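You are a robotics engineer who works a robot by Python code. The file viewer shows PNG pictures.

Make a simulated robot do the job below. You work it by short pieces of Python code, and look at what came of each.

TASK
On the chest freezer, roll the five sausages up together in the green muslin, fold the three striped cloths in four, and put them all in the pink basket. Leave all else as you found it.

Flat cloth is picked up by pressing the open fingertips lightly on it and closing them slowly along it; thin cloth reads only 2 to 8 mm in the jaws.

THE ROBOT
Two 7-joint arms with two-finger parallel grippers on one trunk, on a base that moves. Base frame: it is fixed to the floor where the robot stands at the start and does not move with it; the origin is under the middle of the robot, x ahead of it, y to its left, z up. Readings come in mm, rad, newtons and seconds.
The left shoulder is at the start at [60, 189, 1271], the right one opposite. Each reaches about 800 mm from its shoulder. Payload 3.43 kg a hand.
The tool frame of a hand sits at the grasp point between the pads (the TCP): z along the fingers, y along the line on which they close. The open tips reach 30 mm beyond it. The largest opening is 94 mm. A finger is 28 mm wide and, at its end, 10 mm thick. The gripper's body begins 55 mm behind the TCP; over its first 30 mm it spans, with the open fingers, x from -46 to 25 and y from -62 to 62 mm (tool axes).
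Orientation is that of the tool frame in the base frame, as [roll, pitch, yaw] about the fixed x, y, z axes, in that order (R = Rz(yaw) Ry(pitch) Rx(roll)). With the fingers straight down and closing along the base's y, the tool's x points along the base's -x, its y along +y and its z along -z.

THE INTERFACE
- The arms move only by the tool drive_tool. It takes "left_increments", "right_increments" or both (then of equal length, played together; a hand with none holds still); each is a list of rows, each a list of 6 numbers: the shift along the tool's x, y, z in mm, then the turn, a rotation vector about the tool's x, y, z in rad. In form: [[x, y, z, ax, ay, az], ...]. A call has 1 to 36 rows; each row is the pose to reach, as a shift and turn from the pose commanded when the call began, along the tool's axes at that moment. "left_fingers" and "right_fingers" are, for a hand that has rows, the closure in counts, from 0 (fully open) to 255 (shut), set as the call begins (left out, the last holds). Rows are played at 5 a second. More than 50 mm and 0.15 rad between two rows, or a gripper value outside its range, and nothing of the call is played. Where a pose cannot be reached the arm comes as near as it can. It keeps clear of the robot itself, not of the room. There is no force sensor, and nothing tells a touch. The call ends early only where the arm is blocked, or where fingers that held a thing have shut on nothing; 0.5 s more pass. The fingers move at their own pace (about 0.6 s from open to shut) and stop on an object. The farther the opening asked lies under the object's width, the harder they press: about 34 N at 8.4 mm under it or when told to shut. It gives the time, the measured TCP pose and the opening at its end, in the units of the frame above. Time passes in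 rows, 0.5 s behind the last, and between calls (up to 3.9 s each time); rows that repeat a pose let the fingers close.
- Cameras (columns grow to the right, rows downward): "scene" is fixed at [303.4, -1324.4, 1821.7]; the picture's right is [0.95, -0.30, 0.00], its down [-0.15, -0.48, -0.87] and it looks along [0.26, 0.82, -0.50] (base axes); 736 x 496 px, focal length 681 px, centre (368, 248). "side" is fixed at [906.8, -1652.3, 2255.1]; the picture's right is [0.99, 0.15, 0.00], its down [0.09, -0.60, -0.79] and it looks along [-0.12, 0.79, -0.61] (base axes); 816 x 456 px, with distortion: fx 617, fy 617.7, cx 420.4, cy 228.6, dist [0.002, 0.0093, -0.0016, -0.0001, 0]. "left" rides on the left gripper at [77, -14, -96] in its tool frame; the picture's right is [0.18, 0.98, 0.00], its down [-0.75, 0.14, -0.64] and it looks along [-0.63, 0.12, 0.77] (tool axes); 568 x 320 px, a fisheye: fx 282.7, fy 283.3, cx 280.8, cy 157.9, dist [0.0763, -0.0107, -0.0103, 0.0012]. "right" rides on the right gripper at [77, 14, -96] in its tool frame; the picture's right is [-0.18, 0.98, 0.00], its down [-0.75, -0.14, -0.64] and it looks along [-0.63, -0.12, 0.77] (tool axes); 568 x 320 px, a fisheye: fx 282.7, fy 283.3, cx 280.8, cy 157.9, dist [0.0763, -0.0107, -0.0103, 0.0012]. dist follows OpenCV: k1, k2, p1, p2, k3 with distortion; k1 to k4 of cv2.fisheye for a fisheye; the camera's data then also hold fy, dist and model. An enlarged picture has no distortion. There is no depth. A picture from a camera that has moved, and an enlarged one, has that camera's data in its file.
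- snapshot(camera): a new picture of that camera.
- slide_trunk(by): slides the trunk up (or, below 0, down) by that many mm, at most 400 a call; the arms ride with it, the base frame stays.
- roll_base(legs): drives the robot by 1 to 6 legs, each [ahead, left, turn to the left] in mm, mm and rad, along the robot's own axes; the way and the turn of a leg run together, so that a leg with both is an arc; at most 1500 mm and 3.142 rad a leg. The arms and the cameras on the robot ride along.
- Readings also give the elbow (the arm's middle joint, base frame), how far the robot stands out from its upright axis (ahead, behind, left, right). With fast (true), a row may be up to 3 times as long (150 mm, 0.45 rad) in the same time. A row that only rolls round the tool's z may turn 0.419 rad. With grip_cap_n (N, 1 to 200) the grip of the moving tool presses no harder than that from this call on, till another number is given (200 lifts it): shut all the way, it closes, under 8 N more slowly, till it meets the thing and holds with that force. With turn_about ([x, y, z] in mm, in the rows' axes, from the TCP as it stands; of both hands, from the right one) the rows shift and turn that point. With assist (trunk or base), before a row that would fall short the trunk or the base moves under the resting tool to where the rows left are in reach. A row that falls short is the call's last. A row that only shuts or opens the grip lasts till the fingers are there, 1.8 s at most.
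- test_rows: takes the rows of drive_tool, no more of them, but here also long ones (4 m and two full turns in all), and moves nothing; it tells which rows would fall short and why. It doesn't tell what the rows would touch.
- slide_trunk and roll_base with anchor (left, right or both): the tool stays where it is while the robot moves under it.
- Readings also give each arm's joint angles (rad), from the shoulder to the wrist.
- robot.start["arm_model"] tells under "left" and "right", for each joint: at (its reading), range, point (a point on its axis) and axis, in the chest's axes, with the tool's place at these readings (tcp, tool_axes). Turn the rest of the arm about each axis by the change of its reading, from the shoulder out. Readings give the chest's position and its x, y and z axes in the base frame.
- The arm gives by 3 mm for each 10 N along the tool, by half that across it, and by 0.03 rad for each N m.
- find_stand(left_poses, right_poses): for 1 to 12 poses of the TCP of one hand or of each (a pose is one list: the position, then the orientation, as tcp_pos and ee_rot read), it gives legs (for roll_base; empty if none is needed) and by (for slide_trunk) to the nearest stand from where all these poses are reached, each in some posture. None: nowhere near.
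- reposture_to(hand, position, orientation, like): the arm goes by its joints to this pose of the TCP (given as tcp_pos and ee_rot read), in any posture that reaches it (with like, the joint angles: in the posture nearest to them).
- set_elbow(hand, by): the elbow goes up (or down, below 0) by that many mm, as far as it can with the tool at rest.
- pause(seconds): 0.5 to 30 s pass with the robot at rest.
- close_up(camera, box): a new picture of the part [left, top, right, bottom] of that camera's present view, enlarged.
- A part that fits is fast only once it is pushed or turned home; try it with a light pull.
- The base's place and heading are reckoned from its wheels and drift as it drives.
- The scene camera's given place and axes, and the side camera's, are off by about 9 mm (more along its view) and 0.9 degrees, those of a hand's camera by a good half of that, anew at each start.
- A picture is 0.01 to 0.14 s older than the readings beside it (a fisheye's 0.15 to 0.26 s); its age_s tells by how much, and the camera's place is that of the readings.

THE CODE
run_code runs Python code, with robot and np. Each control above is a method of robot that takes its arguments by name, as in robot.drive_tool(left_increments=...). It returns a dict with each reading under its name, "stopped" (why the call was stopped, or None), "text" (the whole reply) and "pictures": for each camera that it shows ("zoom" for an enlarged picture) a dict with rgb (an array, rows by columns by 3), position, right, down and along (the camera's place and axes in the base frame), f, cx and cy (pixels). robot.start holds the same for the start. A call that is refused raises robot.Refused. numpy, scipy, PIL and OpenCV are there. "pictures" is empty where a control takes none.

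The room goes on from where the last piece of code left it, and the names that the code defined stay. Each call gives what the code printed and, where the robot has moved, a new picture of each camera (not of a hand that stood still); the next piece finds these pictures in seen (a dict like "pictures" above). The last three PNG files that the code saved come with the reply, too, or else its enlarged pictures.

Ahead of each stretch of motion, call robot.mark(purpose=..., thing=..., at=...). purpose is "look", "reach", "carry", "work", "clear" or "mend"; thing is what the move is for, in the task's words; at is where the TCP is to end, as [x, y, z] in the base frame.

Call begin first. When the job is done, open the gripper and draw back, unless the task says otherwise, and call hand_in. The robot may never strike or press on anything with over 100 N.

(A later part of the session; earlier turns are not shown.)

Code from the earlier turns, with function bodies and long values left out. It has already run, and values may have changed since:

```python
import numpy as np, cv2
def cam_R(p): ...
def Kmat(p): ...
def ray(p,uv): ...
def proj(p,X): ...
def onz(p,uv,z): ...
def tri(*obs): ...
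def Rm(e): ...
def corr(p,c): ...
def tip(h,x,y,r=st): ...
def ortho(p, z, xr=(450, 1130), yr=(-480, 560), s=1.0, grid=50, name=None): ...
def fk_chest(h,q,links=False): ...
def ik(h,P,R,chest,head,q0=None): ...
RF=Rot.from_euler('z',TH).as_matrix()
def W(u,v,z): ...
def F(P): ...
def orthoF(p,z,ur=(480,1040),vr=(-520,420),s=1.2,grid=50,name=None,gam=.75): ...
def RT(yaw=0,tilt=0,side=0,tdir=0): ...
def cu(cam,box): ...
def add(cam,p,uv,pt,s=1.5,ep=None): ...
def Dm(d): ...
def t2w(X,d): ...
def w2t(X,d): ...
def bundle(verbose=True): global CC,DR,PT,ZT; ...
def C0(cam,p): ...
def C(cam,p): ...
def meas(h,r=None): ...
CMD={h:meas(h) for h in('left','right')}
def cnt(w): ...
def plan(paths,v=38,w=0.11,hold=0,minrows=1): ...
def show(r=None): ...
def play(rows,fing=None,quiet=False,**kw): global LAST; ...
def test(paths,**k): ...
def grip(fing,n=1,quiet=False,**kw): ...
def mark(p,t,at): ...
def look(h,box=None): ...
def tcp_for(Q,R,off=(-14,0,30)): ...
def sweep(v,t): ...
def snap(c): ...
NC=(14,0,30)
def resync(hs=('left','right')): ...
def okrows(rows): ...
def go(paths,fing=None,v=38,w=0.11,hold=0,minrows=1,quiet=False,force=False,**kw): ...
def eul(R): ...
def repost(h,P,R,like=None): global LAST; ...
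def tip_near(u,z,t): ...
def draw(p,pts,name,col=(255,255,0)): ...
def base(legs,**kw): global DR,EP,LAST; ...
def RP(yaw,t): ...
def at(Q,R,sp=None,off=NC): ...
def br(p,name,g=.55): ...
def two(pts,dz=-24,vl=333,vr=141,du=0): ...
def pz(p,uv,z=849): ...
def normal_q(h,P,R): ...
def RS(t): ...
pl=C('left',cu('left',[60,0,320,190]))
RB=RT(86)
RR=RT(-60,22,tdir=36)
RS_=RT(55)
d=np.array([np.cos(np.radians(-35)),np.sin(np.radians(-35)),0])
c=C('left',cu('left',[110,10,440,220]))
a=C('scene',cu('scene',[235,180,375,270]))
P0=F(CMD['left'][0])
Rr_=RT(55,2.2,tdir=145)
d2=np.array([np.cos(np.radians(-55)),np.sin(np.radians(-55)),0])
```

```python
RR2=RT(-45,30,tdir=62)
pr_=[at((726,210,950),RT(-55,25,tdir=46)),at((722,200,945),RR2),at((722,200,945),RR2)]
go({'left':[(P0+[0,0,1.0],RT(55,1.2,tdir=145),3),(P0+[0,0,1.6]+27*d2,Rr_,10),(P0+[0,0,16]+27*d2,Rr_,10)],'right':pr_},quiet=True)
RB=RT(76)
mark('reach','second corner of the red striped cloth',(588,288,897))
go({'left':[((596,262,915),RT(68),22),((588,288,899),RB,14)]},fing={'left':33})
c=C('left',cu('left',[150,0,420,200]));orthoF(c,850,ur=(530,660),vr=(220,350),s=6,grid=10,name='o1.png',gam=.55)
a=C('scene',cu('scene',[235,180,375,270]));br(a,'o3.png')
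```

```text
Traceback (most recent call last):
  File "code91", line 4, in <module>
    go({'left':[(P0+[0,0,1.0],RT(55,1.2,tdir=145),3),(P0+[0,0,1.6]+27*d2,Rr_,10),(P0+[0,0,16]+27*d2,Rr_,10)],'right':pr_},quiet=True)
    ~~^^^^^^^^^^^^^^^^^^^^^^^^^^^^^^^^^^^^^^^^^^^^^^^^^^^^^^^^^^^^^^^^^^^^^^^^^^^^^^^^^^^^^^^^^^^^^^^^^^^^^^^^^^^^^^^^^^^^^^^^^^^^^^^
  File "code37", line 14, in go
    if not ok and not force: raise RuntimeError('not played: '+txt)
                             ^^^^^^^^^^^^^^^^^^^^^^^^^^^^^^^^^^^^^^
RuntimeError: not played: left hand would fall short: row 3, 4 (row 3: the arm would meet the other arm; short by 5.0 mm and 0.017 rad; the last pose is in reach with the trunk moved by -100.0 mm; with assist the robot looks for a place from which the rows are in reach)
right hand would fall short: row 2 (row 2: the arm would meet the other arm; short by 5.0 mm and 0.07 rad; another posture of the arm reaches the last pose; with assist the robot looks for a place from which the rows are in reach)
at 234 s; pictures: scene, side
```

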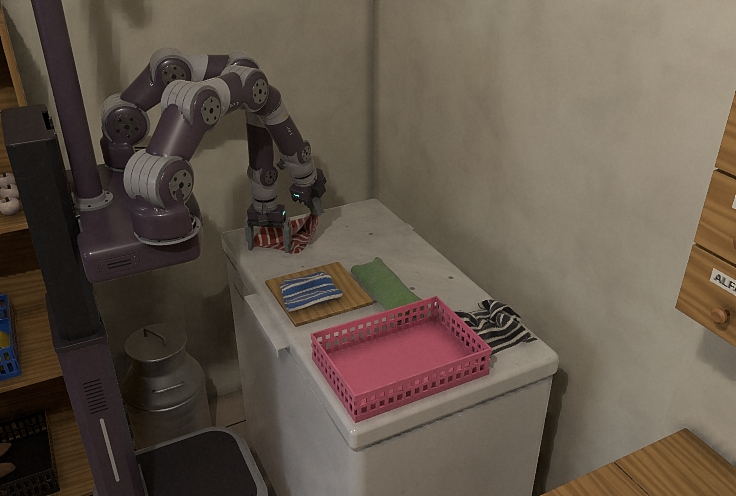

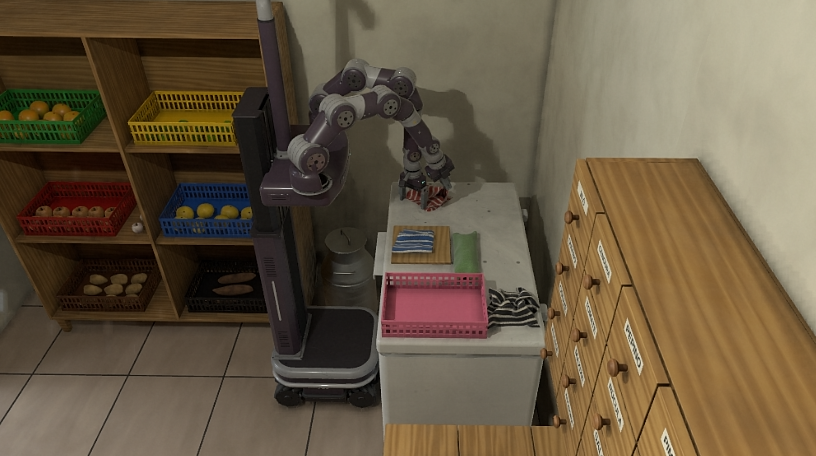

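```python
d2=np.array([np.cos(np.radians(-110)),np.sin(np.radians(-110)),0])
pa={'left':[(P0+[0,0,1.6]+3*d2,Rr_,3),(P0+[0,0,1.6]+24*d2,Rr_,10),(P0+[-6,0,16]+24*d2,Rr_,10)]}
go(pa,quiet=True)
RB=RT(76)
mark('reach','second corner of the red striped cloth',(585,288,899))
go({'left':[((575,255,912),RT(68),22),((582,286,899),RB,14)],'right':[at((730,208,950),RT(-66,22,tdir=38)),at((732,205,948),RT(-70,22,tdir=40))]},fing={'left':33})
c=C('left',cu('left',[150,0,420,200]));orthoF(c,850,ur=(530,660),vr=(220,350),s=6,grid=10,name='o1.png',gam=.55)
a=C('scene',cu('scene',[235,180,375,270]));br(a,'o3.png')
```

```text
left F [582.3 286.2 899.3] cmd-err [0.3 0.2 0.3] rot [-0.005, 0.003, 0.004] w 33.0 q [0.05, 0.64, 0.88, 1.61, 0.37, 0.01, 0.91]
right F [728.1 185.2 975. ] cmd-err [-0.4  0.3  1. ] rot [-0.001, -0.0, -0.003] w 1.9 q [-0.57, 0.78, 0.64, 1.15, 0.25, 0.19, 1.55]
t 237.7 stopped None chest z 1273.6
at 238 s; pictures: scene, right, left, side, o1.png, o3.png
```

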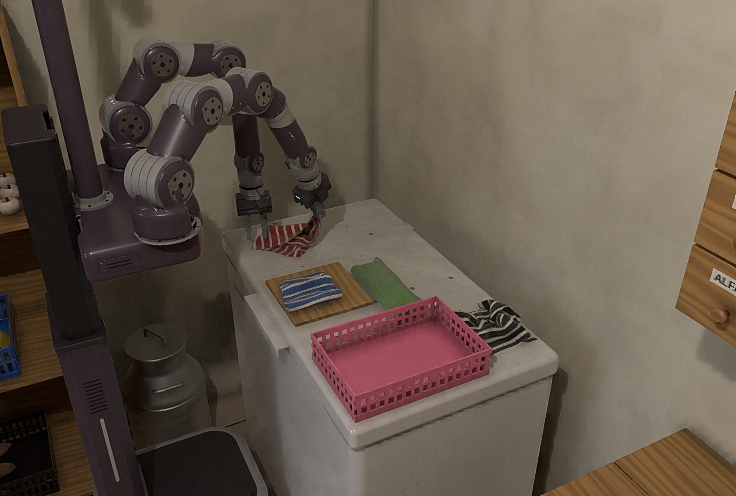

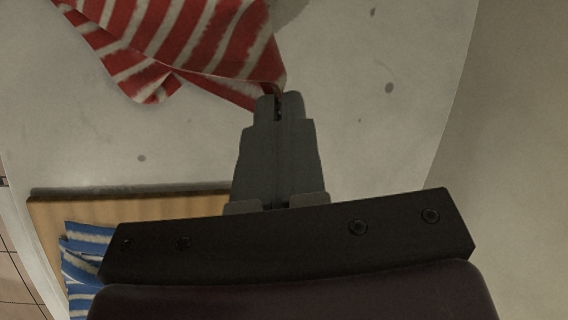

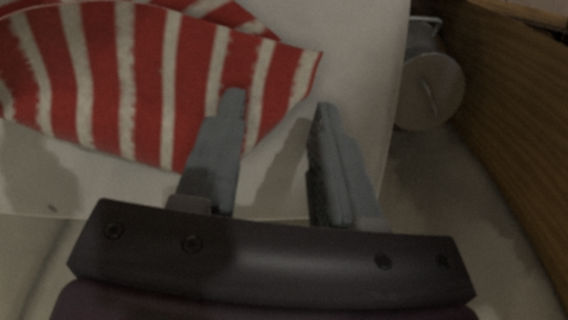

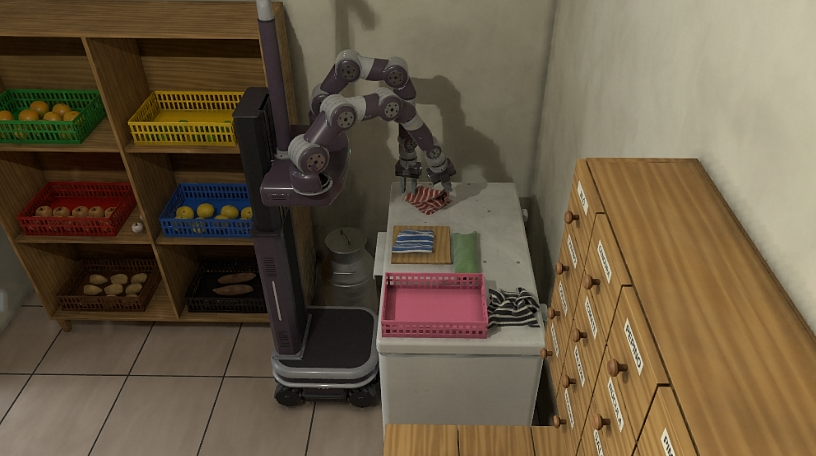

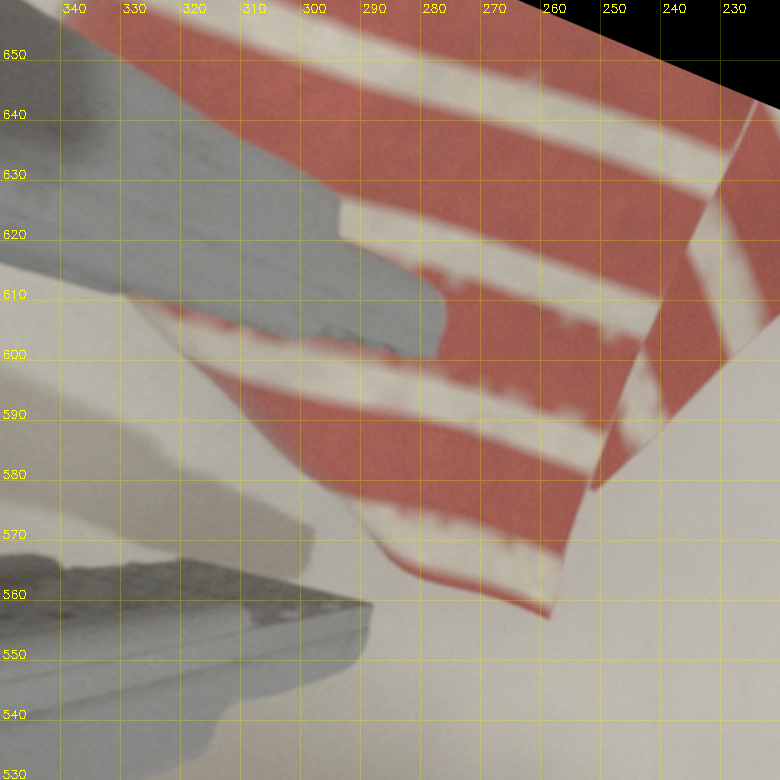

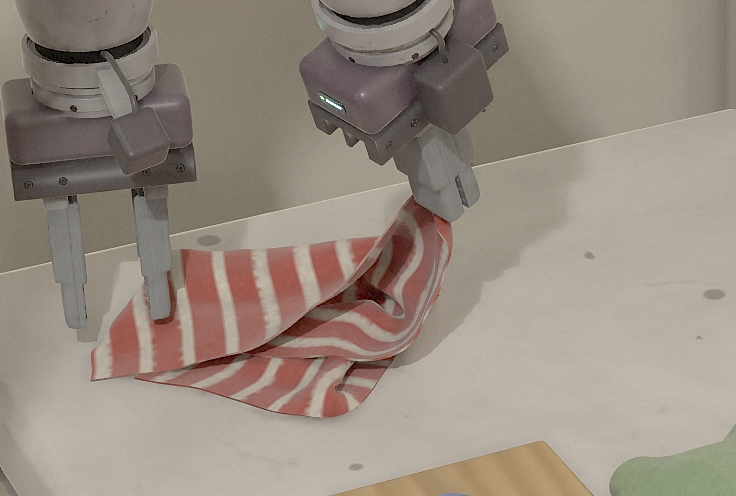

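```python
RB=RT(-17);e1=np.array([.956,-.292,0]);e2=np.array([.292,.956,0]);PB=np.array([557,258.5,0])+7*e1+19.5*e2
go({'left':[(PB+[-4,4,903],RT(30),25),(PB+[0,0,897],RB,15),(PB+[0,0,876],RB,6)]},fing={'left':30},w=0.13,quiet=True);show()
c=C('left',cu('left',[170,10,400,190]));br(c,'o1.png')
```

```text
left F [569.6 275.2 879.3] cmd-err [0.2 0.1 3.3] rot [0.002, -0.0, 0.002] w 30.1 q [0.01, 0.6, 1.08, 1.45, -0.4, 0.01, 0.1]
right F [727.3 185.  975. ] cmd-err [-1.1  0.1  1. ] rot [-0.001, 0.0, -0.001] w 1.9 q [-0.57, 0.78, 0.66, 1.12, 0.24, 0.2, 1.56]
t 242.2 stopped None chest z 1275.7
at 242 s; pictures: scene, left, side, o1.png
```

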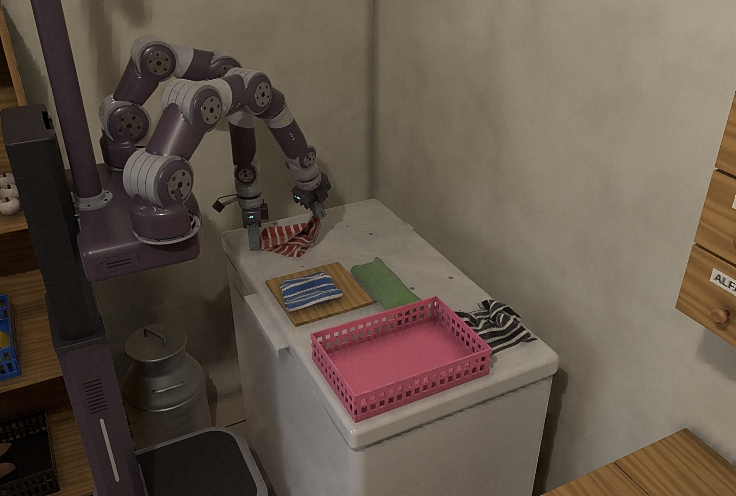

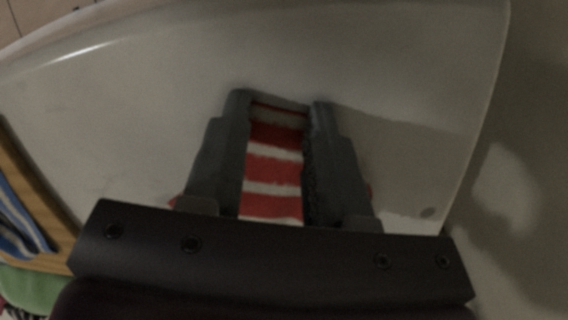

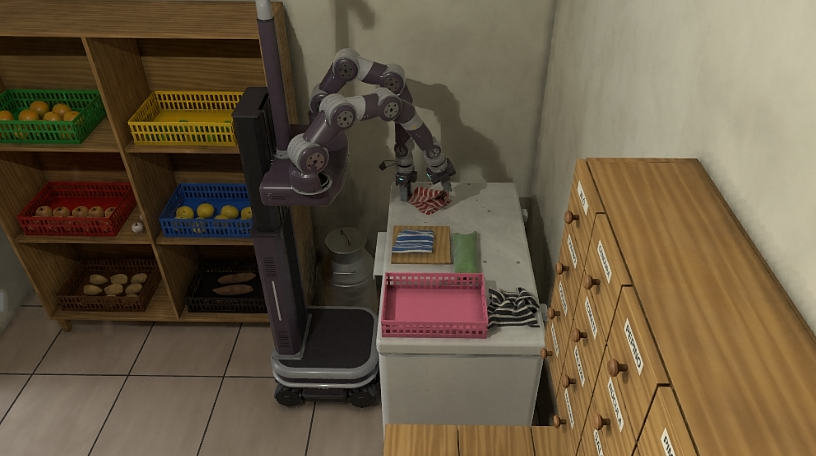

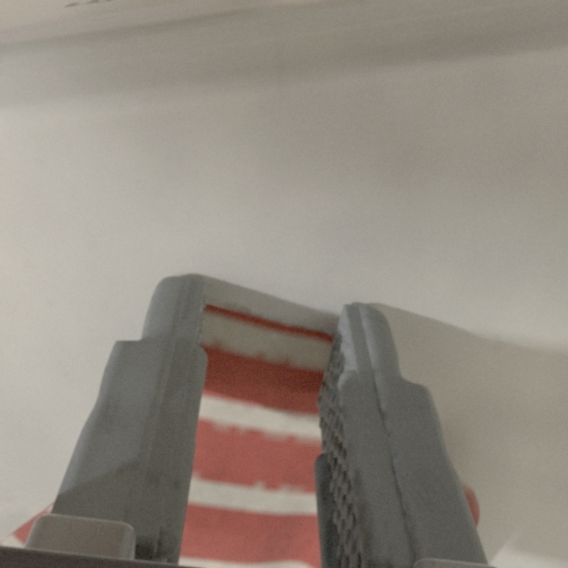

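```python
mark('reach','red striped cloth',PB+np.array([0,0,876]))
r=go({'left':[(PB+np.array([0,0,876]),RB)]},fing={'left':0},grip_cap_n=14,hold=4)
show()
p=cu('left',[170,10,400,190]); br(p,'o1.png')
p2=cu('scene',[235,180,375,270]); br(p2,'o2.png')
p3=cu('side',[385,160,485,230]); br(p3,'o3.png')
```

```text
left F [570.2 274.9 879.1] cmd-err [ 0.8 -0.2  3.1] rot [-0.001, -0.005, -0.003] w 0.0 q [0.01, 0.6, 1.08, 1.46, -0.39, -0.0, 0.08]
right F [728.  184.6 974.7] cmd-err [-0.5 -0.3  0.7] rot [-0.001, 0.0, -0.001] w 1.9 q [-0.57, 0.78, 0.66, 1.13, 0.24, 0.2, 1.56]
t 248.3 stopped None chest z 1275.5
left F [570.2 274.9 879.1] cmd-err [ 0.8 -0.2  3.1] rot [-0.001, -0.005, -0.003] w 0.0 q [0.01, 0.6, 1.08, 1.46, -0.39, -0.0, 0.08]
right F [728.  184.6 974.7] cmd-err [-0.5 -0.3  0.7] rot [-0.001, 0.0, -0.001] w 1.9 q [-0.57, 0.78, 0.66, 1.13, 0.24, 0.2, 1.56]
t 248.3 stopped None chest z 1275.5
at 248 s; pictures: scene, left, side, o1.png, o2.png, o3.png
```

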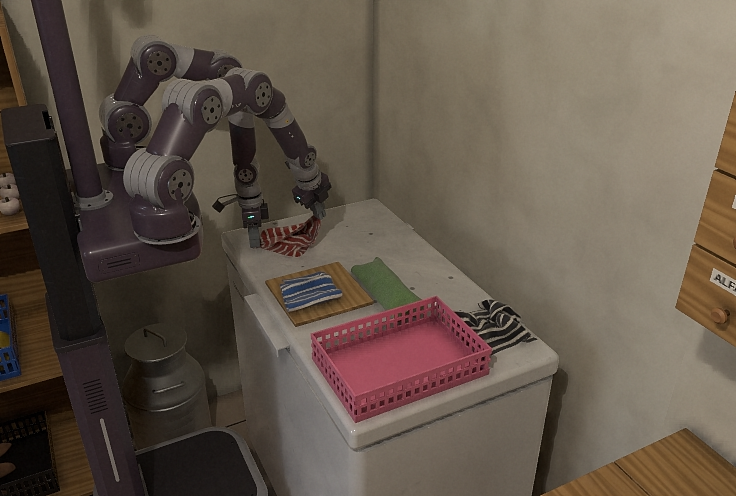

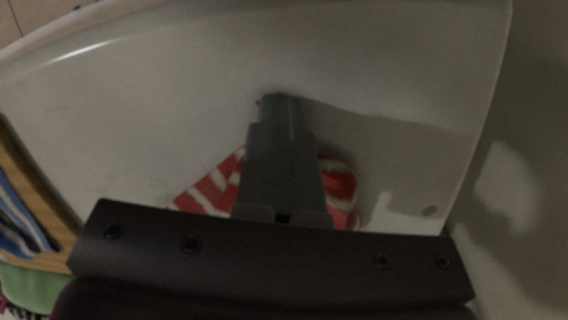

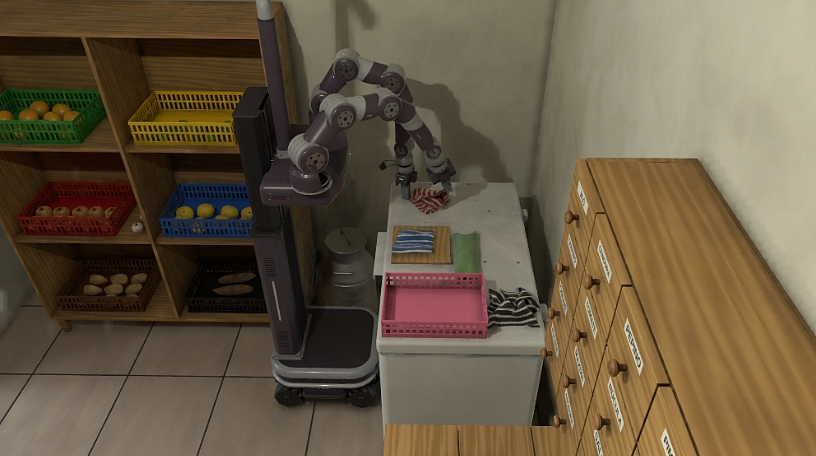

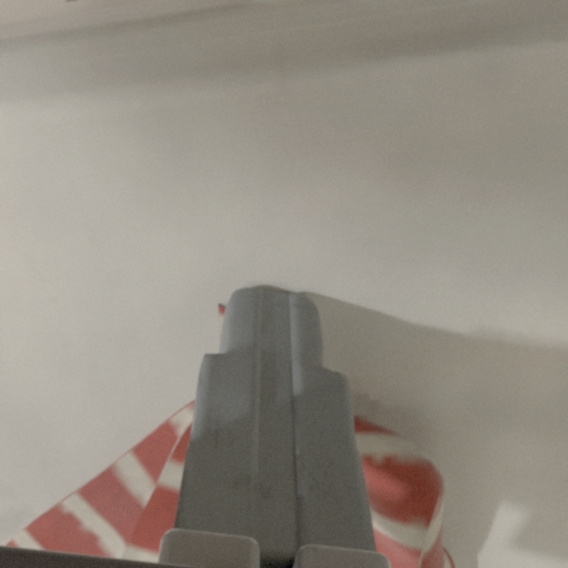

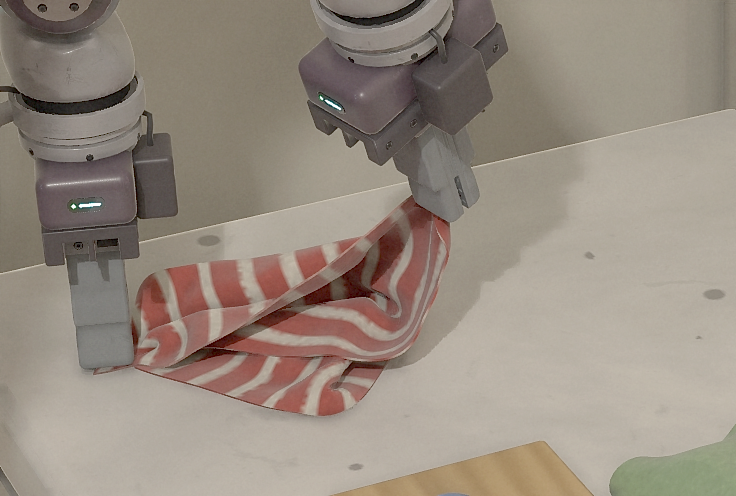

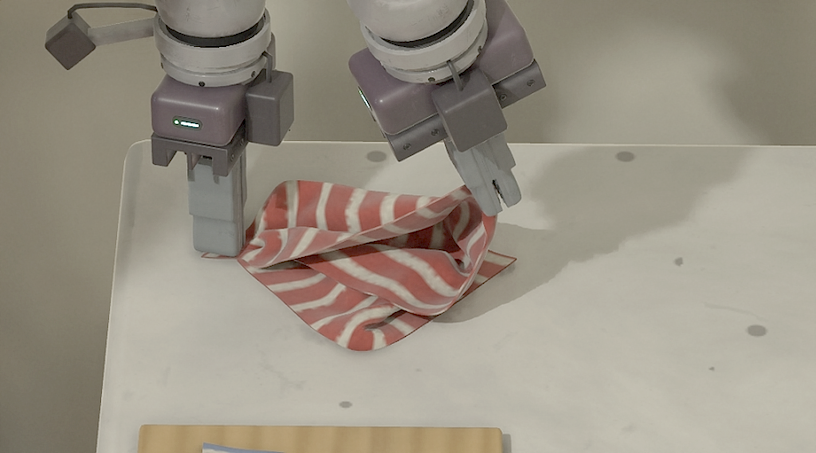

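```python
mark('mend','red striped cloth',PB+np.array([5,0,925]))
print(PB, grip({'left':36}))
go({'left':[(PB+np.array([0,0,890]),RB)]},quiet=True)
r=go({'left':[(PB+np.array([5,0,925]),RB)]},fing=grip({'left':36}))
pl=cu('left',[150,0,430,210]); br(pl,'o1.png')
p2=cu('scene',[235,200,335,267]); br(p2,'o2.png')
p3=cu('side',[392,175,462,220]); br(p3,'o3.png')
```

```text
left F [570.  274.9 879.1] cmd-err [ 0.7 -0.2  3.1] rot [0.002, -0.0, -0.003] w 35.5 q [0.01, 0.6, 1.08, 1.46, -0.39, 0.0, 0.08]
right F [727.7 184.3 974.8] cmd-err [-0.7 -0.6  0.8] rot [-0.001, 0.0, -0.001] w 1.9 q [-0.57, 0.78, 0.66, 1.12, 0.24, 0.2, 1.56]
t 248.9 stopped None chest z 1275.5
[569.4 275.1   0. ] {'stopped': None, 'text': "time_s: 248.9\nleft_tcp_pos: [525.0, 353.4, 879.1]\nleft_ee_rot: [3.14, 0.0, 2.985]\nleft_width: 35.5\nleft_joint angles: [0.012, 0.599, 1.08, 1.456, -0.393, 0.005, 0.084]\nleft_elbow: [488.1, 347.0, 1354.8]\nright_tcp_pos: [694.0, 286.2, 974.8]\nright_ee_rot: [2.779, -0.128, 2.086]\nright_width: 1.9\nright_joint angles: [-0.567, 0.782, 0.661, 1.124, 0.244, 0.197, 1.559]\nright_elbow: [508.1, 114.0, 1374.0]\nleft joints allow a turn about the tool's z of: [5.411, -6.109]\ntrunk travel left (down, up): [-848.0, 142.0]\nrobot x, y, heading: [214.9, 113.3, 0.142]\nstands out: [540.0, 250.0, 260.0, 280.0]\nchest position: [215.5, 114.7, 1275.5]\nchest axes: [[0.99, 0.1409, -0.0011], [-0.1409, 0.99, -0.0003], [0.0011, 0.0005, 1.0]]", 'time_s': 248.9, 'left_tcp_pos': [525.0, 353.4, 879.1], 'left_ee_rot': [3.14, 0.0, 2.985], 'left_width': 35.5, 'left_joint angles': [0.012, 0.599, 1.08, 1.456, -0.393, 0.005, 0.084], 'left_elbow': [488.1, 347.0, 1354.8], 'right_tcp_pos': [694.0, 286.2, 974.8], 'right_ee_rot': [2.779, -0.128, 2.086], 'right_width': 1.9, 'right_joint angles': [-0.567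, 0.782, 0.661, 1.124, 0.244, 0.197, 1.559], 'right_elbow': [508.1, 114.0, 1374.0], "left joints allow a turn about the tool's z of": [5.411, -6.109], 'trunk travel left (down, up)': [-848.0, 142.0], 'robot x, y, heading': [214.9, 113.3, 0.142], 'stands out': [540.0, 250.0, 260.0, 280.0], 'chest position': [215.5, 114.7, 1275.5], 'chest axes': [[0.99, 0.1409, -0.0011], [-0.1409, 0.99, -0.0003], [0.0011, 0.0005, 1.0]], 'pictures': {}}
left F [569.6 274.8 890.3] cmd-err [ 0.2 -0.3  0.3] rot [0.001, 0.003, -0.003] w 35.8 q [0.01, 0.58, 1.03, 1.52, -0.39, 0.0, 0.08]
right F [728.1 184.7 974.6] cmd-err [-0.4 -0.1  0.6] rot [-0.001, 0.001, -0.0] w 1.9 q [-0.57, 0.78, 0.66, 1.13, 0.24, 0.2, 1.56]
t 250.2 stopped None chest z 1275.5
Traceback (most recent call last):
  File "code95", line 4, in <module>
    r=go({'left':[(PB+np.array([5,0,925]),RB)]},fing=grip({'left':36}))
  File "code37", line 15, in go
    r=play(rows,fing,quiet,**kw)
  File "code15", line 52, in play
    for h,wd in (fing or {}).items(): args[h+'_fingers']=cnt(wd)
                                                         ~~~^^^^
  File "code15", line 10, in cnt
    def cnt(w): return int(np.clip(round(255*(1-w/94.)),0,255))
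                                                ~^~~~
TypeError: unsupported operand type(s) for /: 'NoneType' and 'float'
at 250 s; pictures: scene, left, side
```

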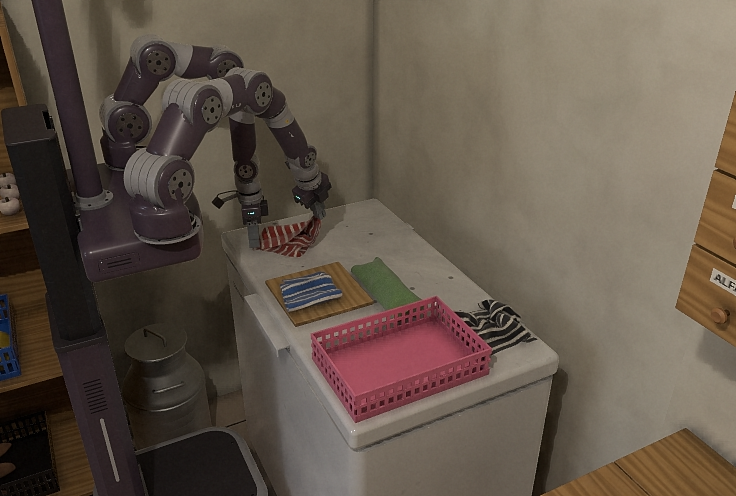

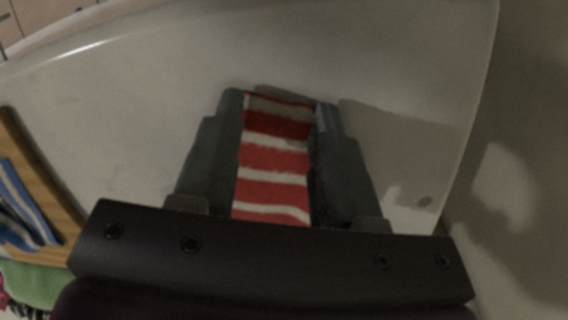

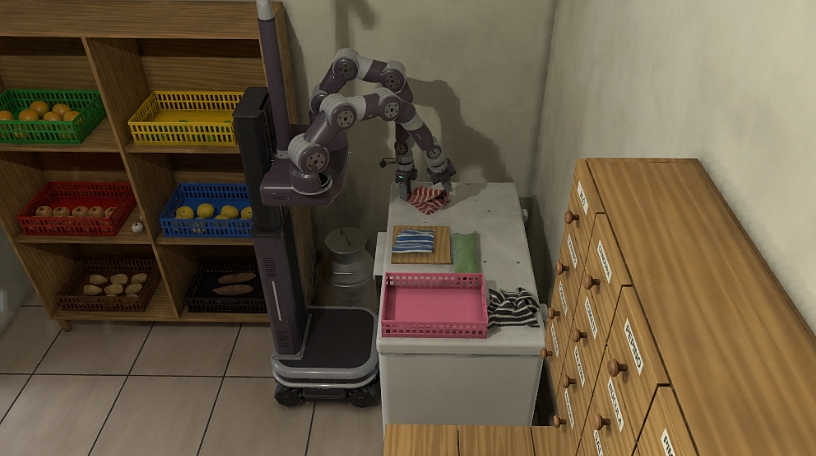

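```python
import inspect
pl=cu('left',[150,20,430,230]); br(pl,'o1.png')
p2=cu('scene',[235,200,335,267]); br(p2,'o2.png')
p3=cu('side',[392,175,462,220]); br(p3,'o3.png')
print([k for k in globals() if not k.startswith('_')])
```

```text
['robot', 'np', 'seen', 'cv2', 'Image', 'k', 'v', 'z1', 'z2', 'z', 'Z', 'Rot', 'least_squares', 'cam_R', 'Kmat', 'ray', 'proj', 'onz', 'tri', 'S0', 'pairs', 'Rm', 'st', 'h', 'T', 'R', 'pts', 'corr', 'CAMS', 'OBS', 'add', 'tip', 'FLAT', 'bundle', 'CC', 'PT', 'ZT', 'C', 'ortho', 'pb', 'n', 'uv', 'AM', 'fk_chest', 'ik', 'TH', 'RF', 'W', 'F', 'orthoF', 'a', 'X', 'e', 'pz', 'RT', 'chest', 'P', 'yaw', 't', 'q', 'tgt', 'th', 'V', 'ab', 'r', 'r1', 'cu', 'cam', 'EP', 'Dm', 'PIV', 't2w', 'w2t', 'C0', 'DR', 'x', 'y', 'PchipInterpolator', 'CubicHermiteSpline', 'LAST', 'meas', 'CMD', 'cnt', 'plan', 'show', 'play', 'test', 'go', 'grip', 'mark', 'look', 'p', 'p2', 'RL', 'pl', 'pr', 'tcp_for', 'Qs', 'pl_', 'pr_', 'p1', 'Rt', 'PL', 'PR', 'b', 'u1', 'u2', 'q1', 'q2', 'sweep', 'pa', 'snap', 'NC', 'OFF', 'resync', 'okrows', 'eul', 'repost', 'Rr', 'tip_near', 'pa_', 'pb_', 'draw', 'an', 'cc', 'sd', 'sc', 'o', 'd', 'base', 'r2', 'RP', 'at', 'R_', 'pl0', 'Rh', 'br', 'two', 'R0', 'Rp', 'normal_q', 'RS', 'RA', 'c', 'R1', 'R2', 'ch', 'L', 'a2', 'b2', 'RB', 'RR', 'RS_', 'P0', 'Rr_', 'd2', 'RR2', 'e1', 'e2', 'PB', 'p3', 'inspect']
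at 250 s; pictures: o1.png, o2.png, o3.png
```

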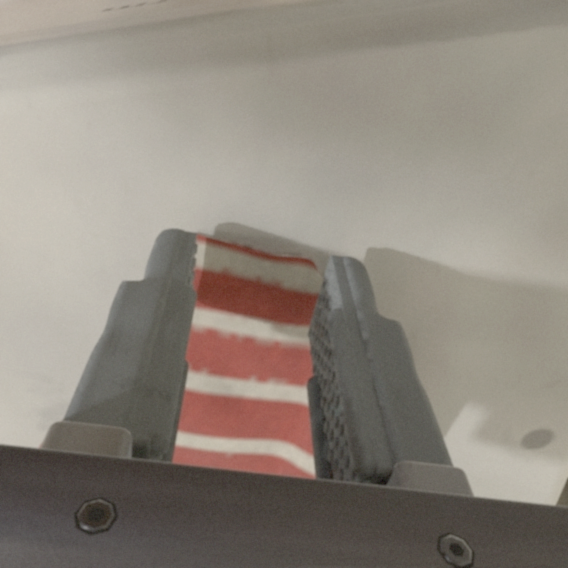

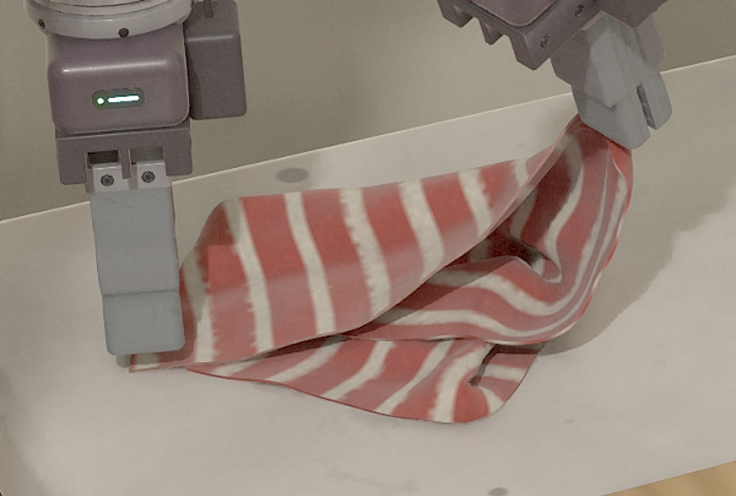

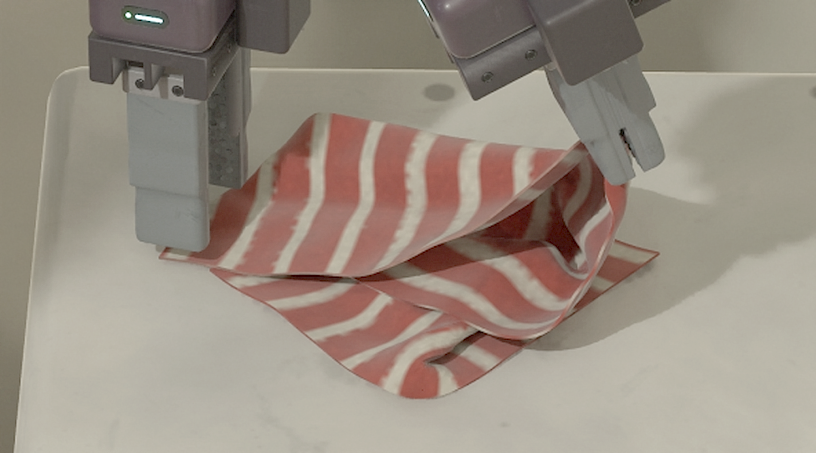

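```python
print('B',tri((p2,(128,371)),(p3,(159,258))))
print('D',tri((p2,(186,368)),(p3,(211,269))))
print('hump',tri((p2,(240,197)),(p3,(329,114))))
print('hem stripe1',tri((p2,(204,361)),(p3,(227,270))))
print('hem stripe2',tri((p2,(263,352)),(p3,(281,273))))
print('hem stripe3',tri((p2,(323,334)),(p3,(334,275))))
for uv in [(197,236),(230,243),(280,254),(312,262),(320,275)]:
    print(uv,pz(pl,uv,850))
for uv in [(159,258),(215,222),(245,190),(280,150),(211,269)]:
    print(uv,pz(p3,uv,850))
orthoF(p3,850,ur=(520,720),vr=(190,390),s=4,name='o1.png')
orthoF(pl,850,ur=(520,720),vr=(190,390),s=4,name='o2.png')
```

```text
B (array([509. , 427.4, 799.1]), [10.9, 10.9])
D (array([531.6, 423.2, 798.9]), [10.9, 10.9])
hump (array([569.5, 493.7, 833.9]), [11.6, 11.6])
hem stripe1 (array([538.8, 419.5, 802.4]), [11.4, 11.4])
hem stripe2 (array([561.9, 416.7, 804.6]), [10.8, 10.8])
hem stripe3 (array([585.3, 406.9, 813.5]), [11.5, 11.5])
(197, 236) [557.4 257.3 850. ]
(230, 243) [560.8 266.7 850. ]
(280, 254) [566.2 281.3 850. ]
(312, 262) [570.1 290.9 850. ]
(320, 275) [575.  293.2 850. ]
(159, 258) [571.5 258.8 850. ]
(215, 222) [593.  284.2 850. ]
(245, 190) [604.5 307.1 850. ]
(280, 150) [618.1 336.1 850. ]
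(211, 269) [592.3 251.4 850. ]
at 250 s; pictures: o1.png, o2.png
```

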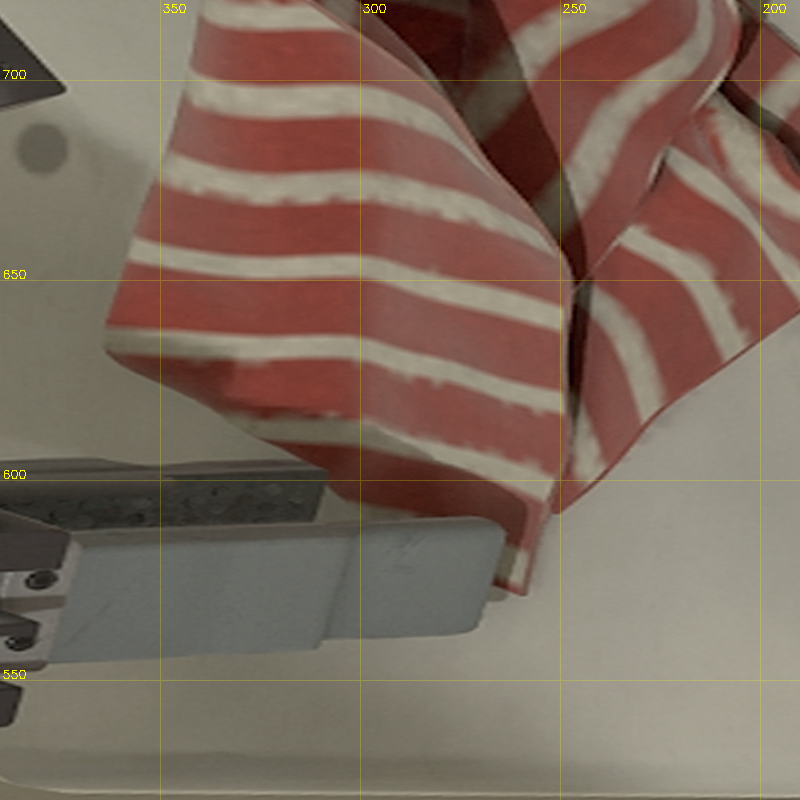

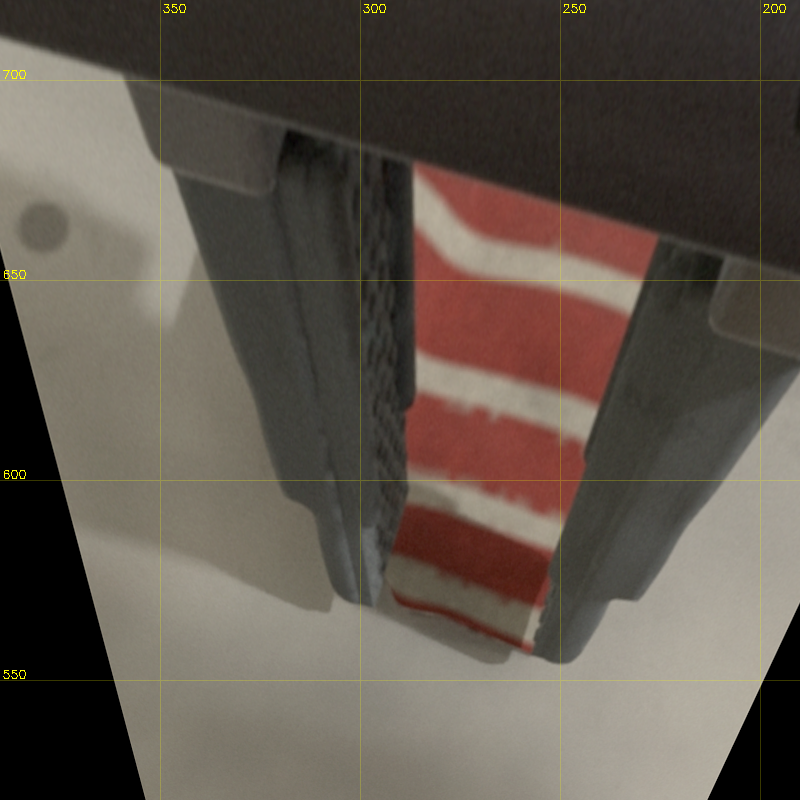

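```python
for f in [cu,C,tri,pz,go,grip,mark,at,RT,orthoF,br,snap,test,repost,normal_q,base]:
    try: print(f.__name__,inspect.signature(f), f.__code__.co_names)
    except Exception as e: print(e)
c2=C('scene',p2); c3=C('side',p3); cl=C('left',pl)
def T3(a,b):
    X,e=tri(a,b); return np.round(F(X),1),e
print('B',T3((c2,(128,371)),(c3,(159,258))))
print('D',T3((c2,(186,368)),(c3,(211,269))))
print('hump',T3((c2,(240,197)),(c3,(329,114))))
print('hem stripe1',T3((c2,(204,361)),(c3,(227,270))))
print('hem stripe2',T3((c2,(263,352)),(c3,(281,273))))
print('hem stripe3',T3((c2,(323,334)),(c3,(334,275))))
for uv in [(197,236),(230,243),(280,254),(312,262),(320,275)]:
    print(uv,pz(cl,uv,850))
```

```text
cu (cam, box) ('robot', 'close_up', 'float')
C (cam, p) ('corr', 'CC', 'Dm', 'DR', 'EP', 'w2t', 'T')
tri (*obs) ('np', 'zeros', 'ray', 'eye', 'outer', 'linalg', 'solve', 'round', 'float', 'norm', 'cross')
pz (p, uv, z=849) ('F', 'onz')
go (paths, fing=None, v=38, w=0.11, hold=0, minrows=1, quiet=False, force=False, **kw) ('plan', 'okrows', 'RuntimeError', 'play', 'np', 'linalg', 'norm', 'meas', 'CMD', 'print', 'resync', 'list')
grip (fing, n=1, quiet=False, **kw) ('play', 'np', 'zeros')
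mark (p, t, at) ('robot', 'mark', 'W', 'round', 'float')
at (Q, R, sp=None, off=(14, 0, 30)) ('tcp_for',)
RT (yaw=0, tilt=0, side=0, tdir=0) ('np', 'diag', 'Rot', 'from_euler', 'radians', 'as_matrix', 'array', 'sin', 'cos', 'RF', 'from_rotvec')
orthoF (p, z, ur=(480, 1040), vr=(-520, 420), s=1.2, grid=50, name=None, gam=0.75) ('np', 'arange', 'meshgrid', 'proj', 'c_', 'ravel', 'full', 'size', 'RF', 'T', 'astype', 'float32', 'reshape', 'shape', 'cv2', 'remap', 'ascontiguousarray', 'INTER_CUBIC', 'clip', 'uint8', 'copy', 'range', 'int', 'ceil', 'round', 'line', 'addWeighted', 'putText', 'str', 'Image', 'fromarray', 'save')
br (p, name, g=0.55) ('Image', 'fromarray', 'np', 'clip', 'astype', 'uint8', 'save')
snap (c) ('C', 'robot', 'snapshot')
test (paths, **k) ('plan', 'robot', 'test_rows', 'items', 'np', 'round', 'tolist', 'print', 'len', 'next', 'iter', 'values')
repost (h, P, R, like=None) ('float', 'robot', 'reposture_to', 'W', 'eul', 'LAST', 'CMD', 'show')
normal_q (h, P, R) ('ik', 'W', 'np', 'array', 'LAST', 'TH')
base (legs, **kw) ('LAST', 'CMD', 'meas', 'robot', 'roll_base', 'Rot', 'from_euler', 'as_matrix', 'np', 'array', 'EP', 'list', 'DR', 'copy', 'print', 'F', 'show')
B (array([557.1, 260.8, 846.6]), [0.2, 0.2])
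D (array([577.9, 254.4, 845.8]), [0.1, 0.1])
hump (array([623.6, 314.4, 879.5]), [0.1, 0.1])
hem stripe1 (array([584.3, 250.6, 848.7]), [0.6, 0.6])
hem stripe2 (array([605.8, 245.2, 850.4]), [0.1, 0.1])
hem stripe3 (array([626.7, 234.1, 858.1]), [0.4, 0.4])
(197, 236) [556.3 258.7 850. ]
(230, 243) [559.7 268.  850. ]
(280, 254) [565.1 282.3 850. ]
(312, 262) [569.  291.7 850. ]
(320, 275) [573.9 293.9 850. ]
at 250 s; pictures: none, as the robot has not moved
```

```python
print(np.round(RF.T@RP(67,18),2)); print(np.round(RF.T@RT(67,18,tdir=67),2))
Pr=F(CMD['right'][0]) if CMD['right'][0][0]<720 else CMD['right'][0]
print(CMD['right'][0],Pr)
Rr_=RT(-70,22,tdir=40)
tipR=np.array([728,185,974.])+RF.T@Rr_@np.array(NC); print('tipR',tipR,np.linalg.norm(tipR-[556.5,259,850]),np.linalg.norm(tipR+[-16,14,-14]-[534.5,294,850]))
e=np.array([np.cos(np.radians(-23)),np.sin(np.radians(-23)),0]); n=np.array([-e[1],e[0],0])
Q=np.array([534.5,294,845])+e*31+n*9
Pq=at(Q,RP(67,18)); print(Pq)
test({'left':[(np.array([551,310,895.]),RB),at(Q+[0,0,25],RP(67,18)),at(Q,RP(67,18))]})
```

```text
[[-0.4 -0.9  0.1]
 [-0.9  0.4  0.3]
 [-0.3  0.  -0.9]]
[[-0.4 -0.9  0.1]
 [-0.9  0.4  0.3]
 [-0.3  0.  -0.9]]
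[694.6 286.9 974. ] [728.4 184.8 974. ]
tipR [731.6 205.2 948. ] 207.70828663908938 213.1536082513679
(array([568.1, 293.9, 877.9]), array([[-0.2, -1. ,  0.1],
       [-0.9,  0.3,  0.3],
       [-0.3,  0. , -1. ]]))
19 rows: every row is in reach
at 250 s; pictures: scene, side
```

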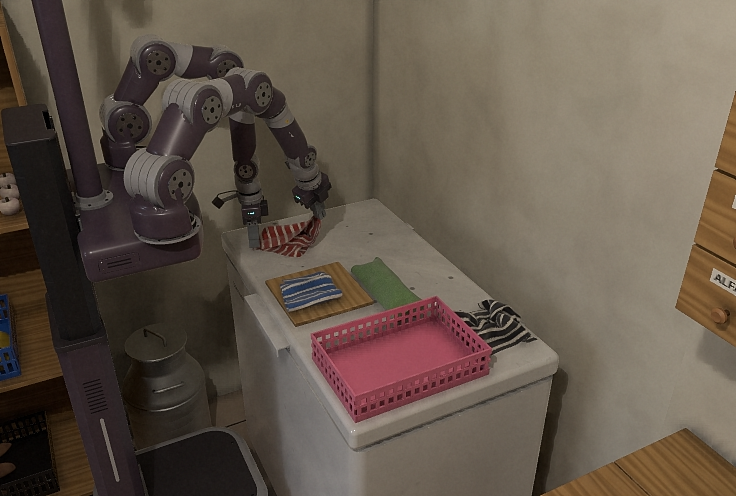

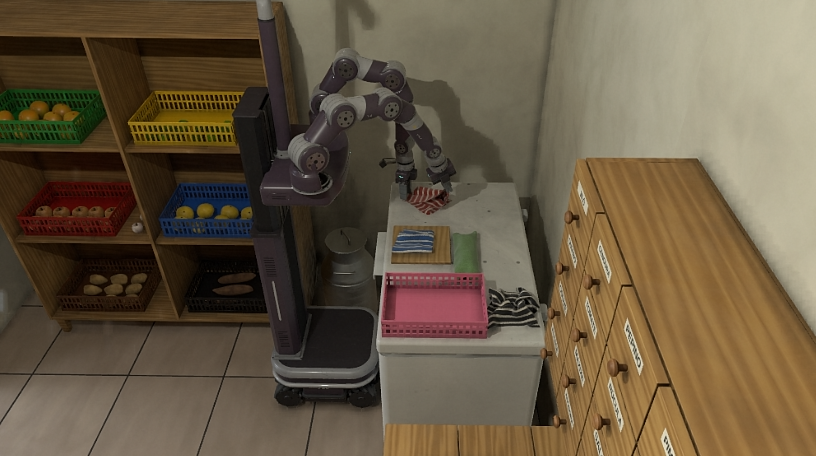

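```python
mark('mend','red striped cloth',[551,310,877])
PR0=np.array([728.4,184.8,974.])
go({'left':[(np.array([573,275,886.]),RB,6),(np.array([573,275,876.8]),RB,8)]},fing={'left':22},quiet=True)
go({'left':[(np.array([551,310,876.8]),RB,12)],'right':[(PR0+[-22,18,-16],Rr_,12)]})
pl=C('left',cu('left',[150,20,430,230])); br(pl,'o1.png')
c2=C('scene',cu('scene',[228,195,333,265])); br(c2,'o2.png')
c3=C('side',cu('side',[387,172,457,217])); br(c3,'o3.png')
```

```text
left F [552.6 309.7 879.4] cmd-err [ 1.6 -0.3  2.6] rot [-0.007, -0.003, -0.005] w 22.1 q [0.15, 0.53, 1.18, 1.44, -0.44, -0.02, -0.01]
right F [706.1 202.5 958.4] cmd-err [-0.3 -0.3  0.4] rot [-0.002, -0.001, -0.002] w 1.9 q [-0.63, 0.82, 0.65, 1.16, 0.17, 0.14, 1.69]
t 252.8 stopped None chest z 1275.5
at 253 s; pictures: scene, right, left, side, o1.png, o2.png, o3.png
```

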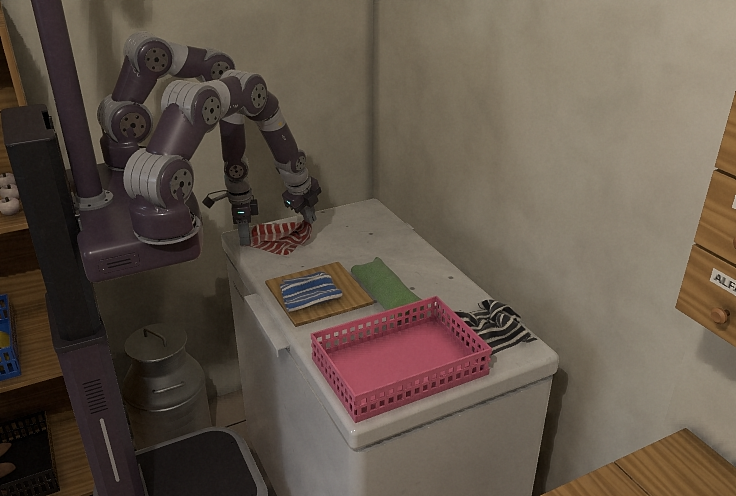

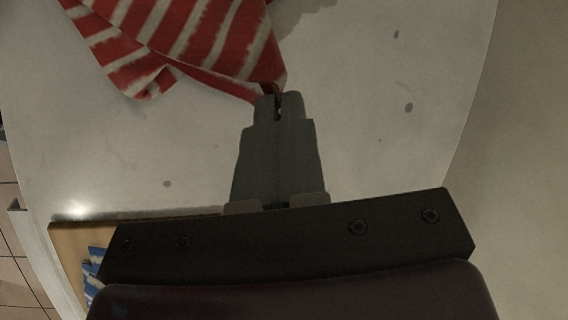

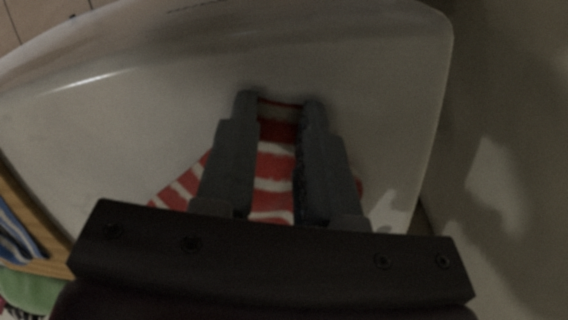

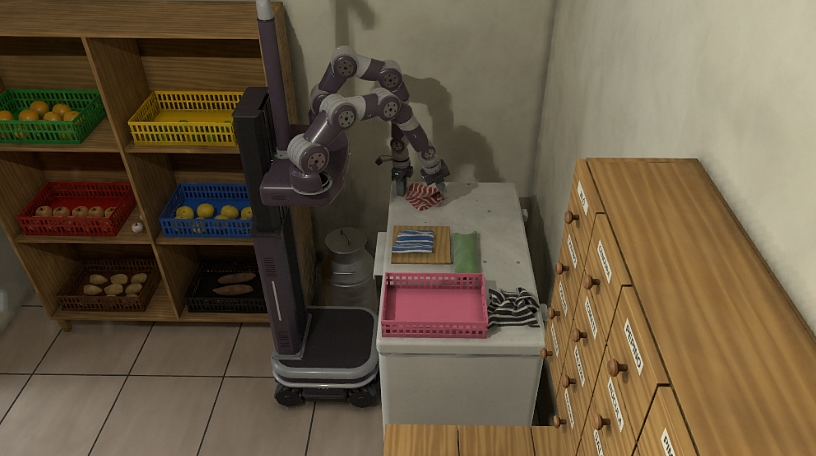

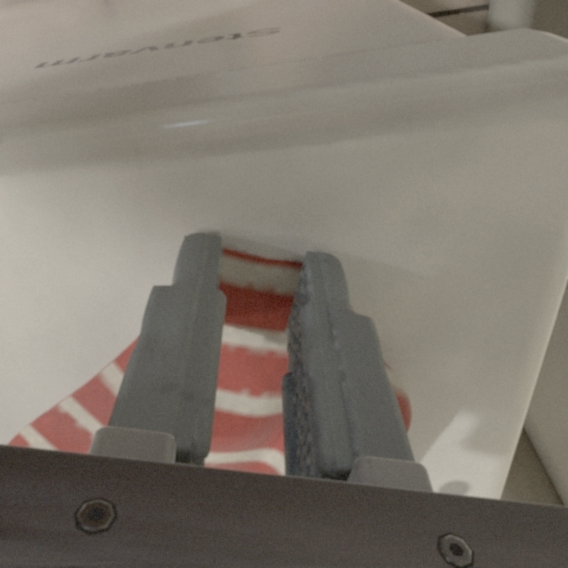

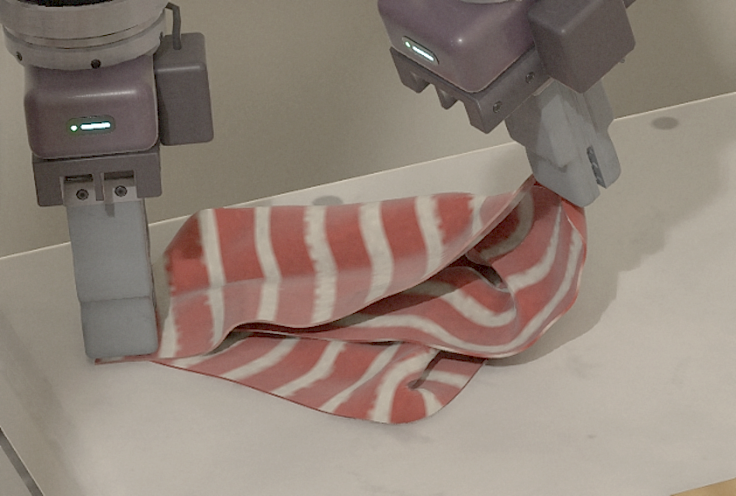

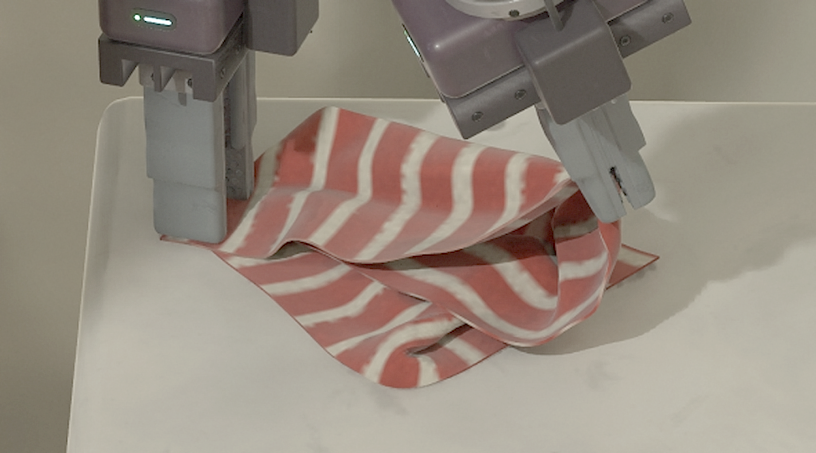

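```python
show()
c2=C('scene',cu('scene',[235,220,290,257])); br(c2,'o2.png')
c3=C('side',cu('side',[392,183,432,210])); br(c3,'o3.png')
orthoF(c3,848,ur=(510,650),vr=(210,350),s=6,grid=20,name='o1.png')
```

```text
left F [552.6 309.7 879.4] cmd-err [ 1.6 -0.3  2.6] rot [-0.007, -0.003, -0.005] w 22.1 q [0.15, 0.53, 1.18, 1.44, -0.44, -0.02, -0.01]
right F [706.1 202.5 958.4] cmd-err [-0.3 -0.3  0.4] rot [-0.002, -0.001, -0.002] w 1.9 q [-0.63, 0.82, 0.65, 1.16, 0.17, 0.14, 1.69]
t 252.8 stopped None chest z 1275.5
at 253 s; pictures: o2.png, o3.png, o1.png
```

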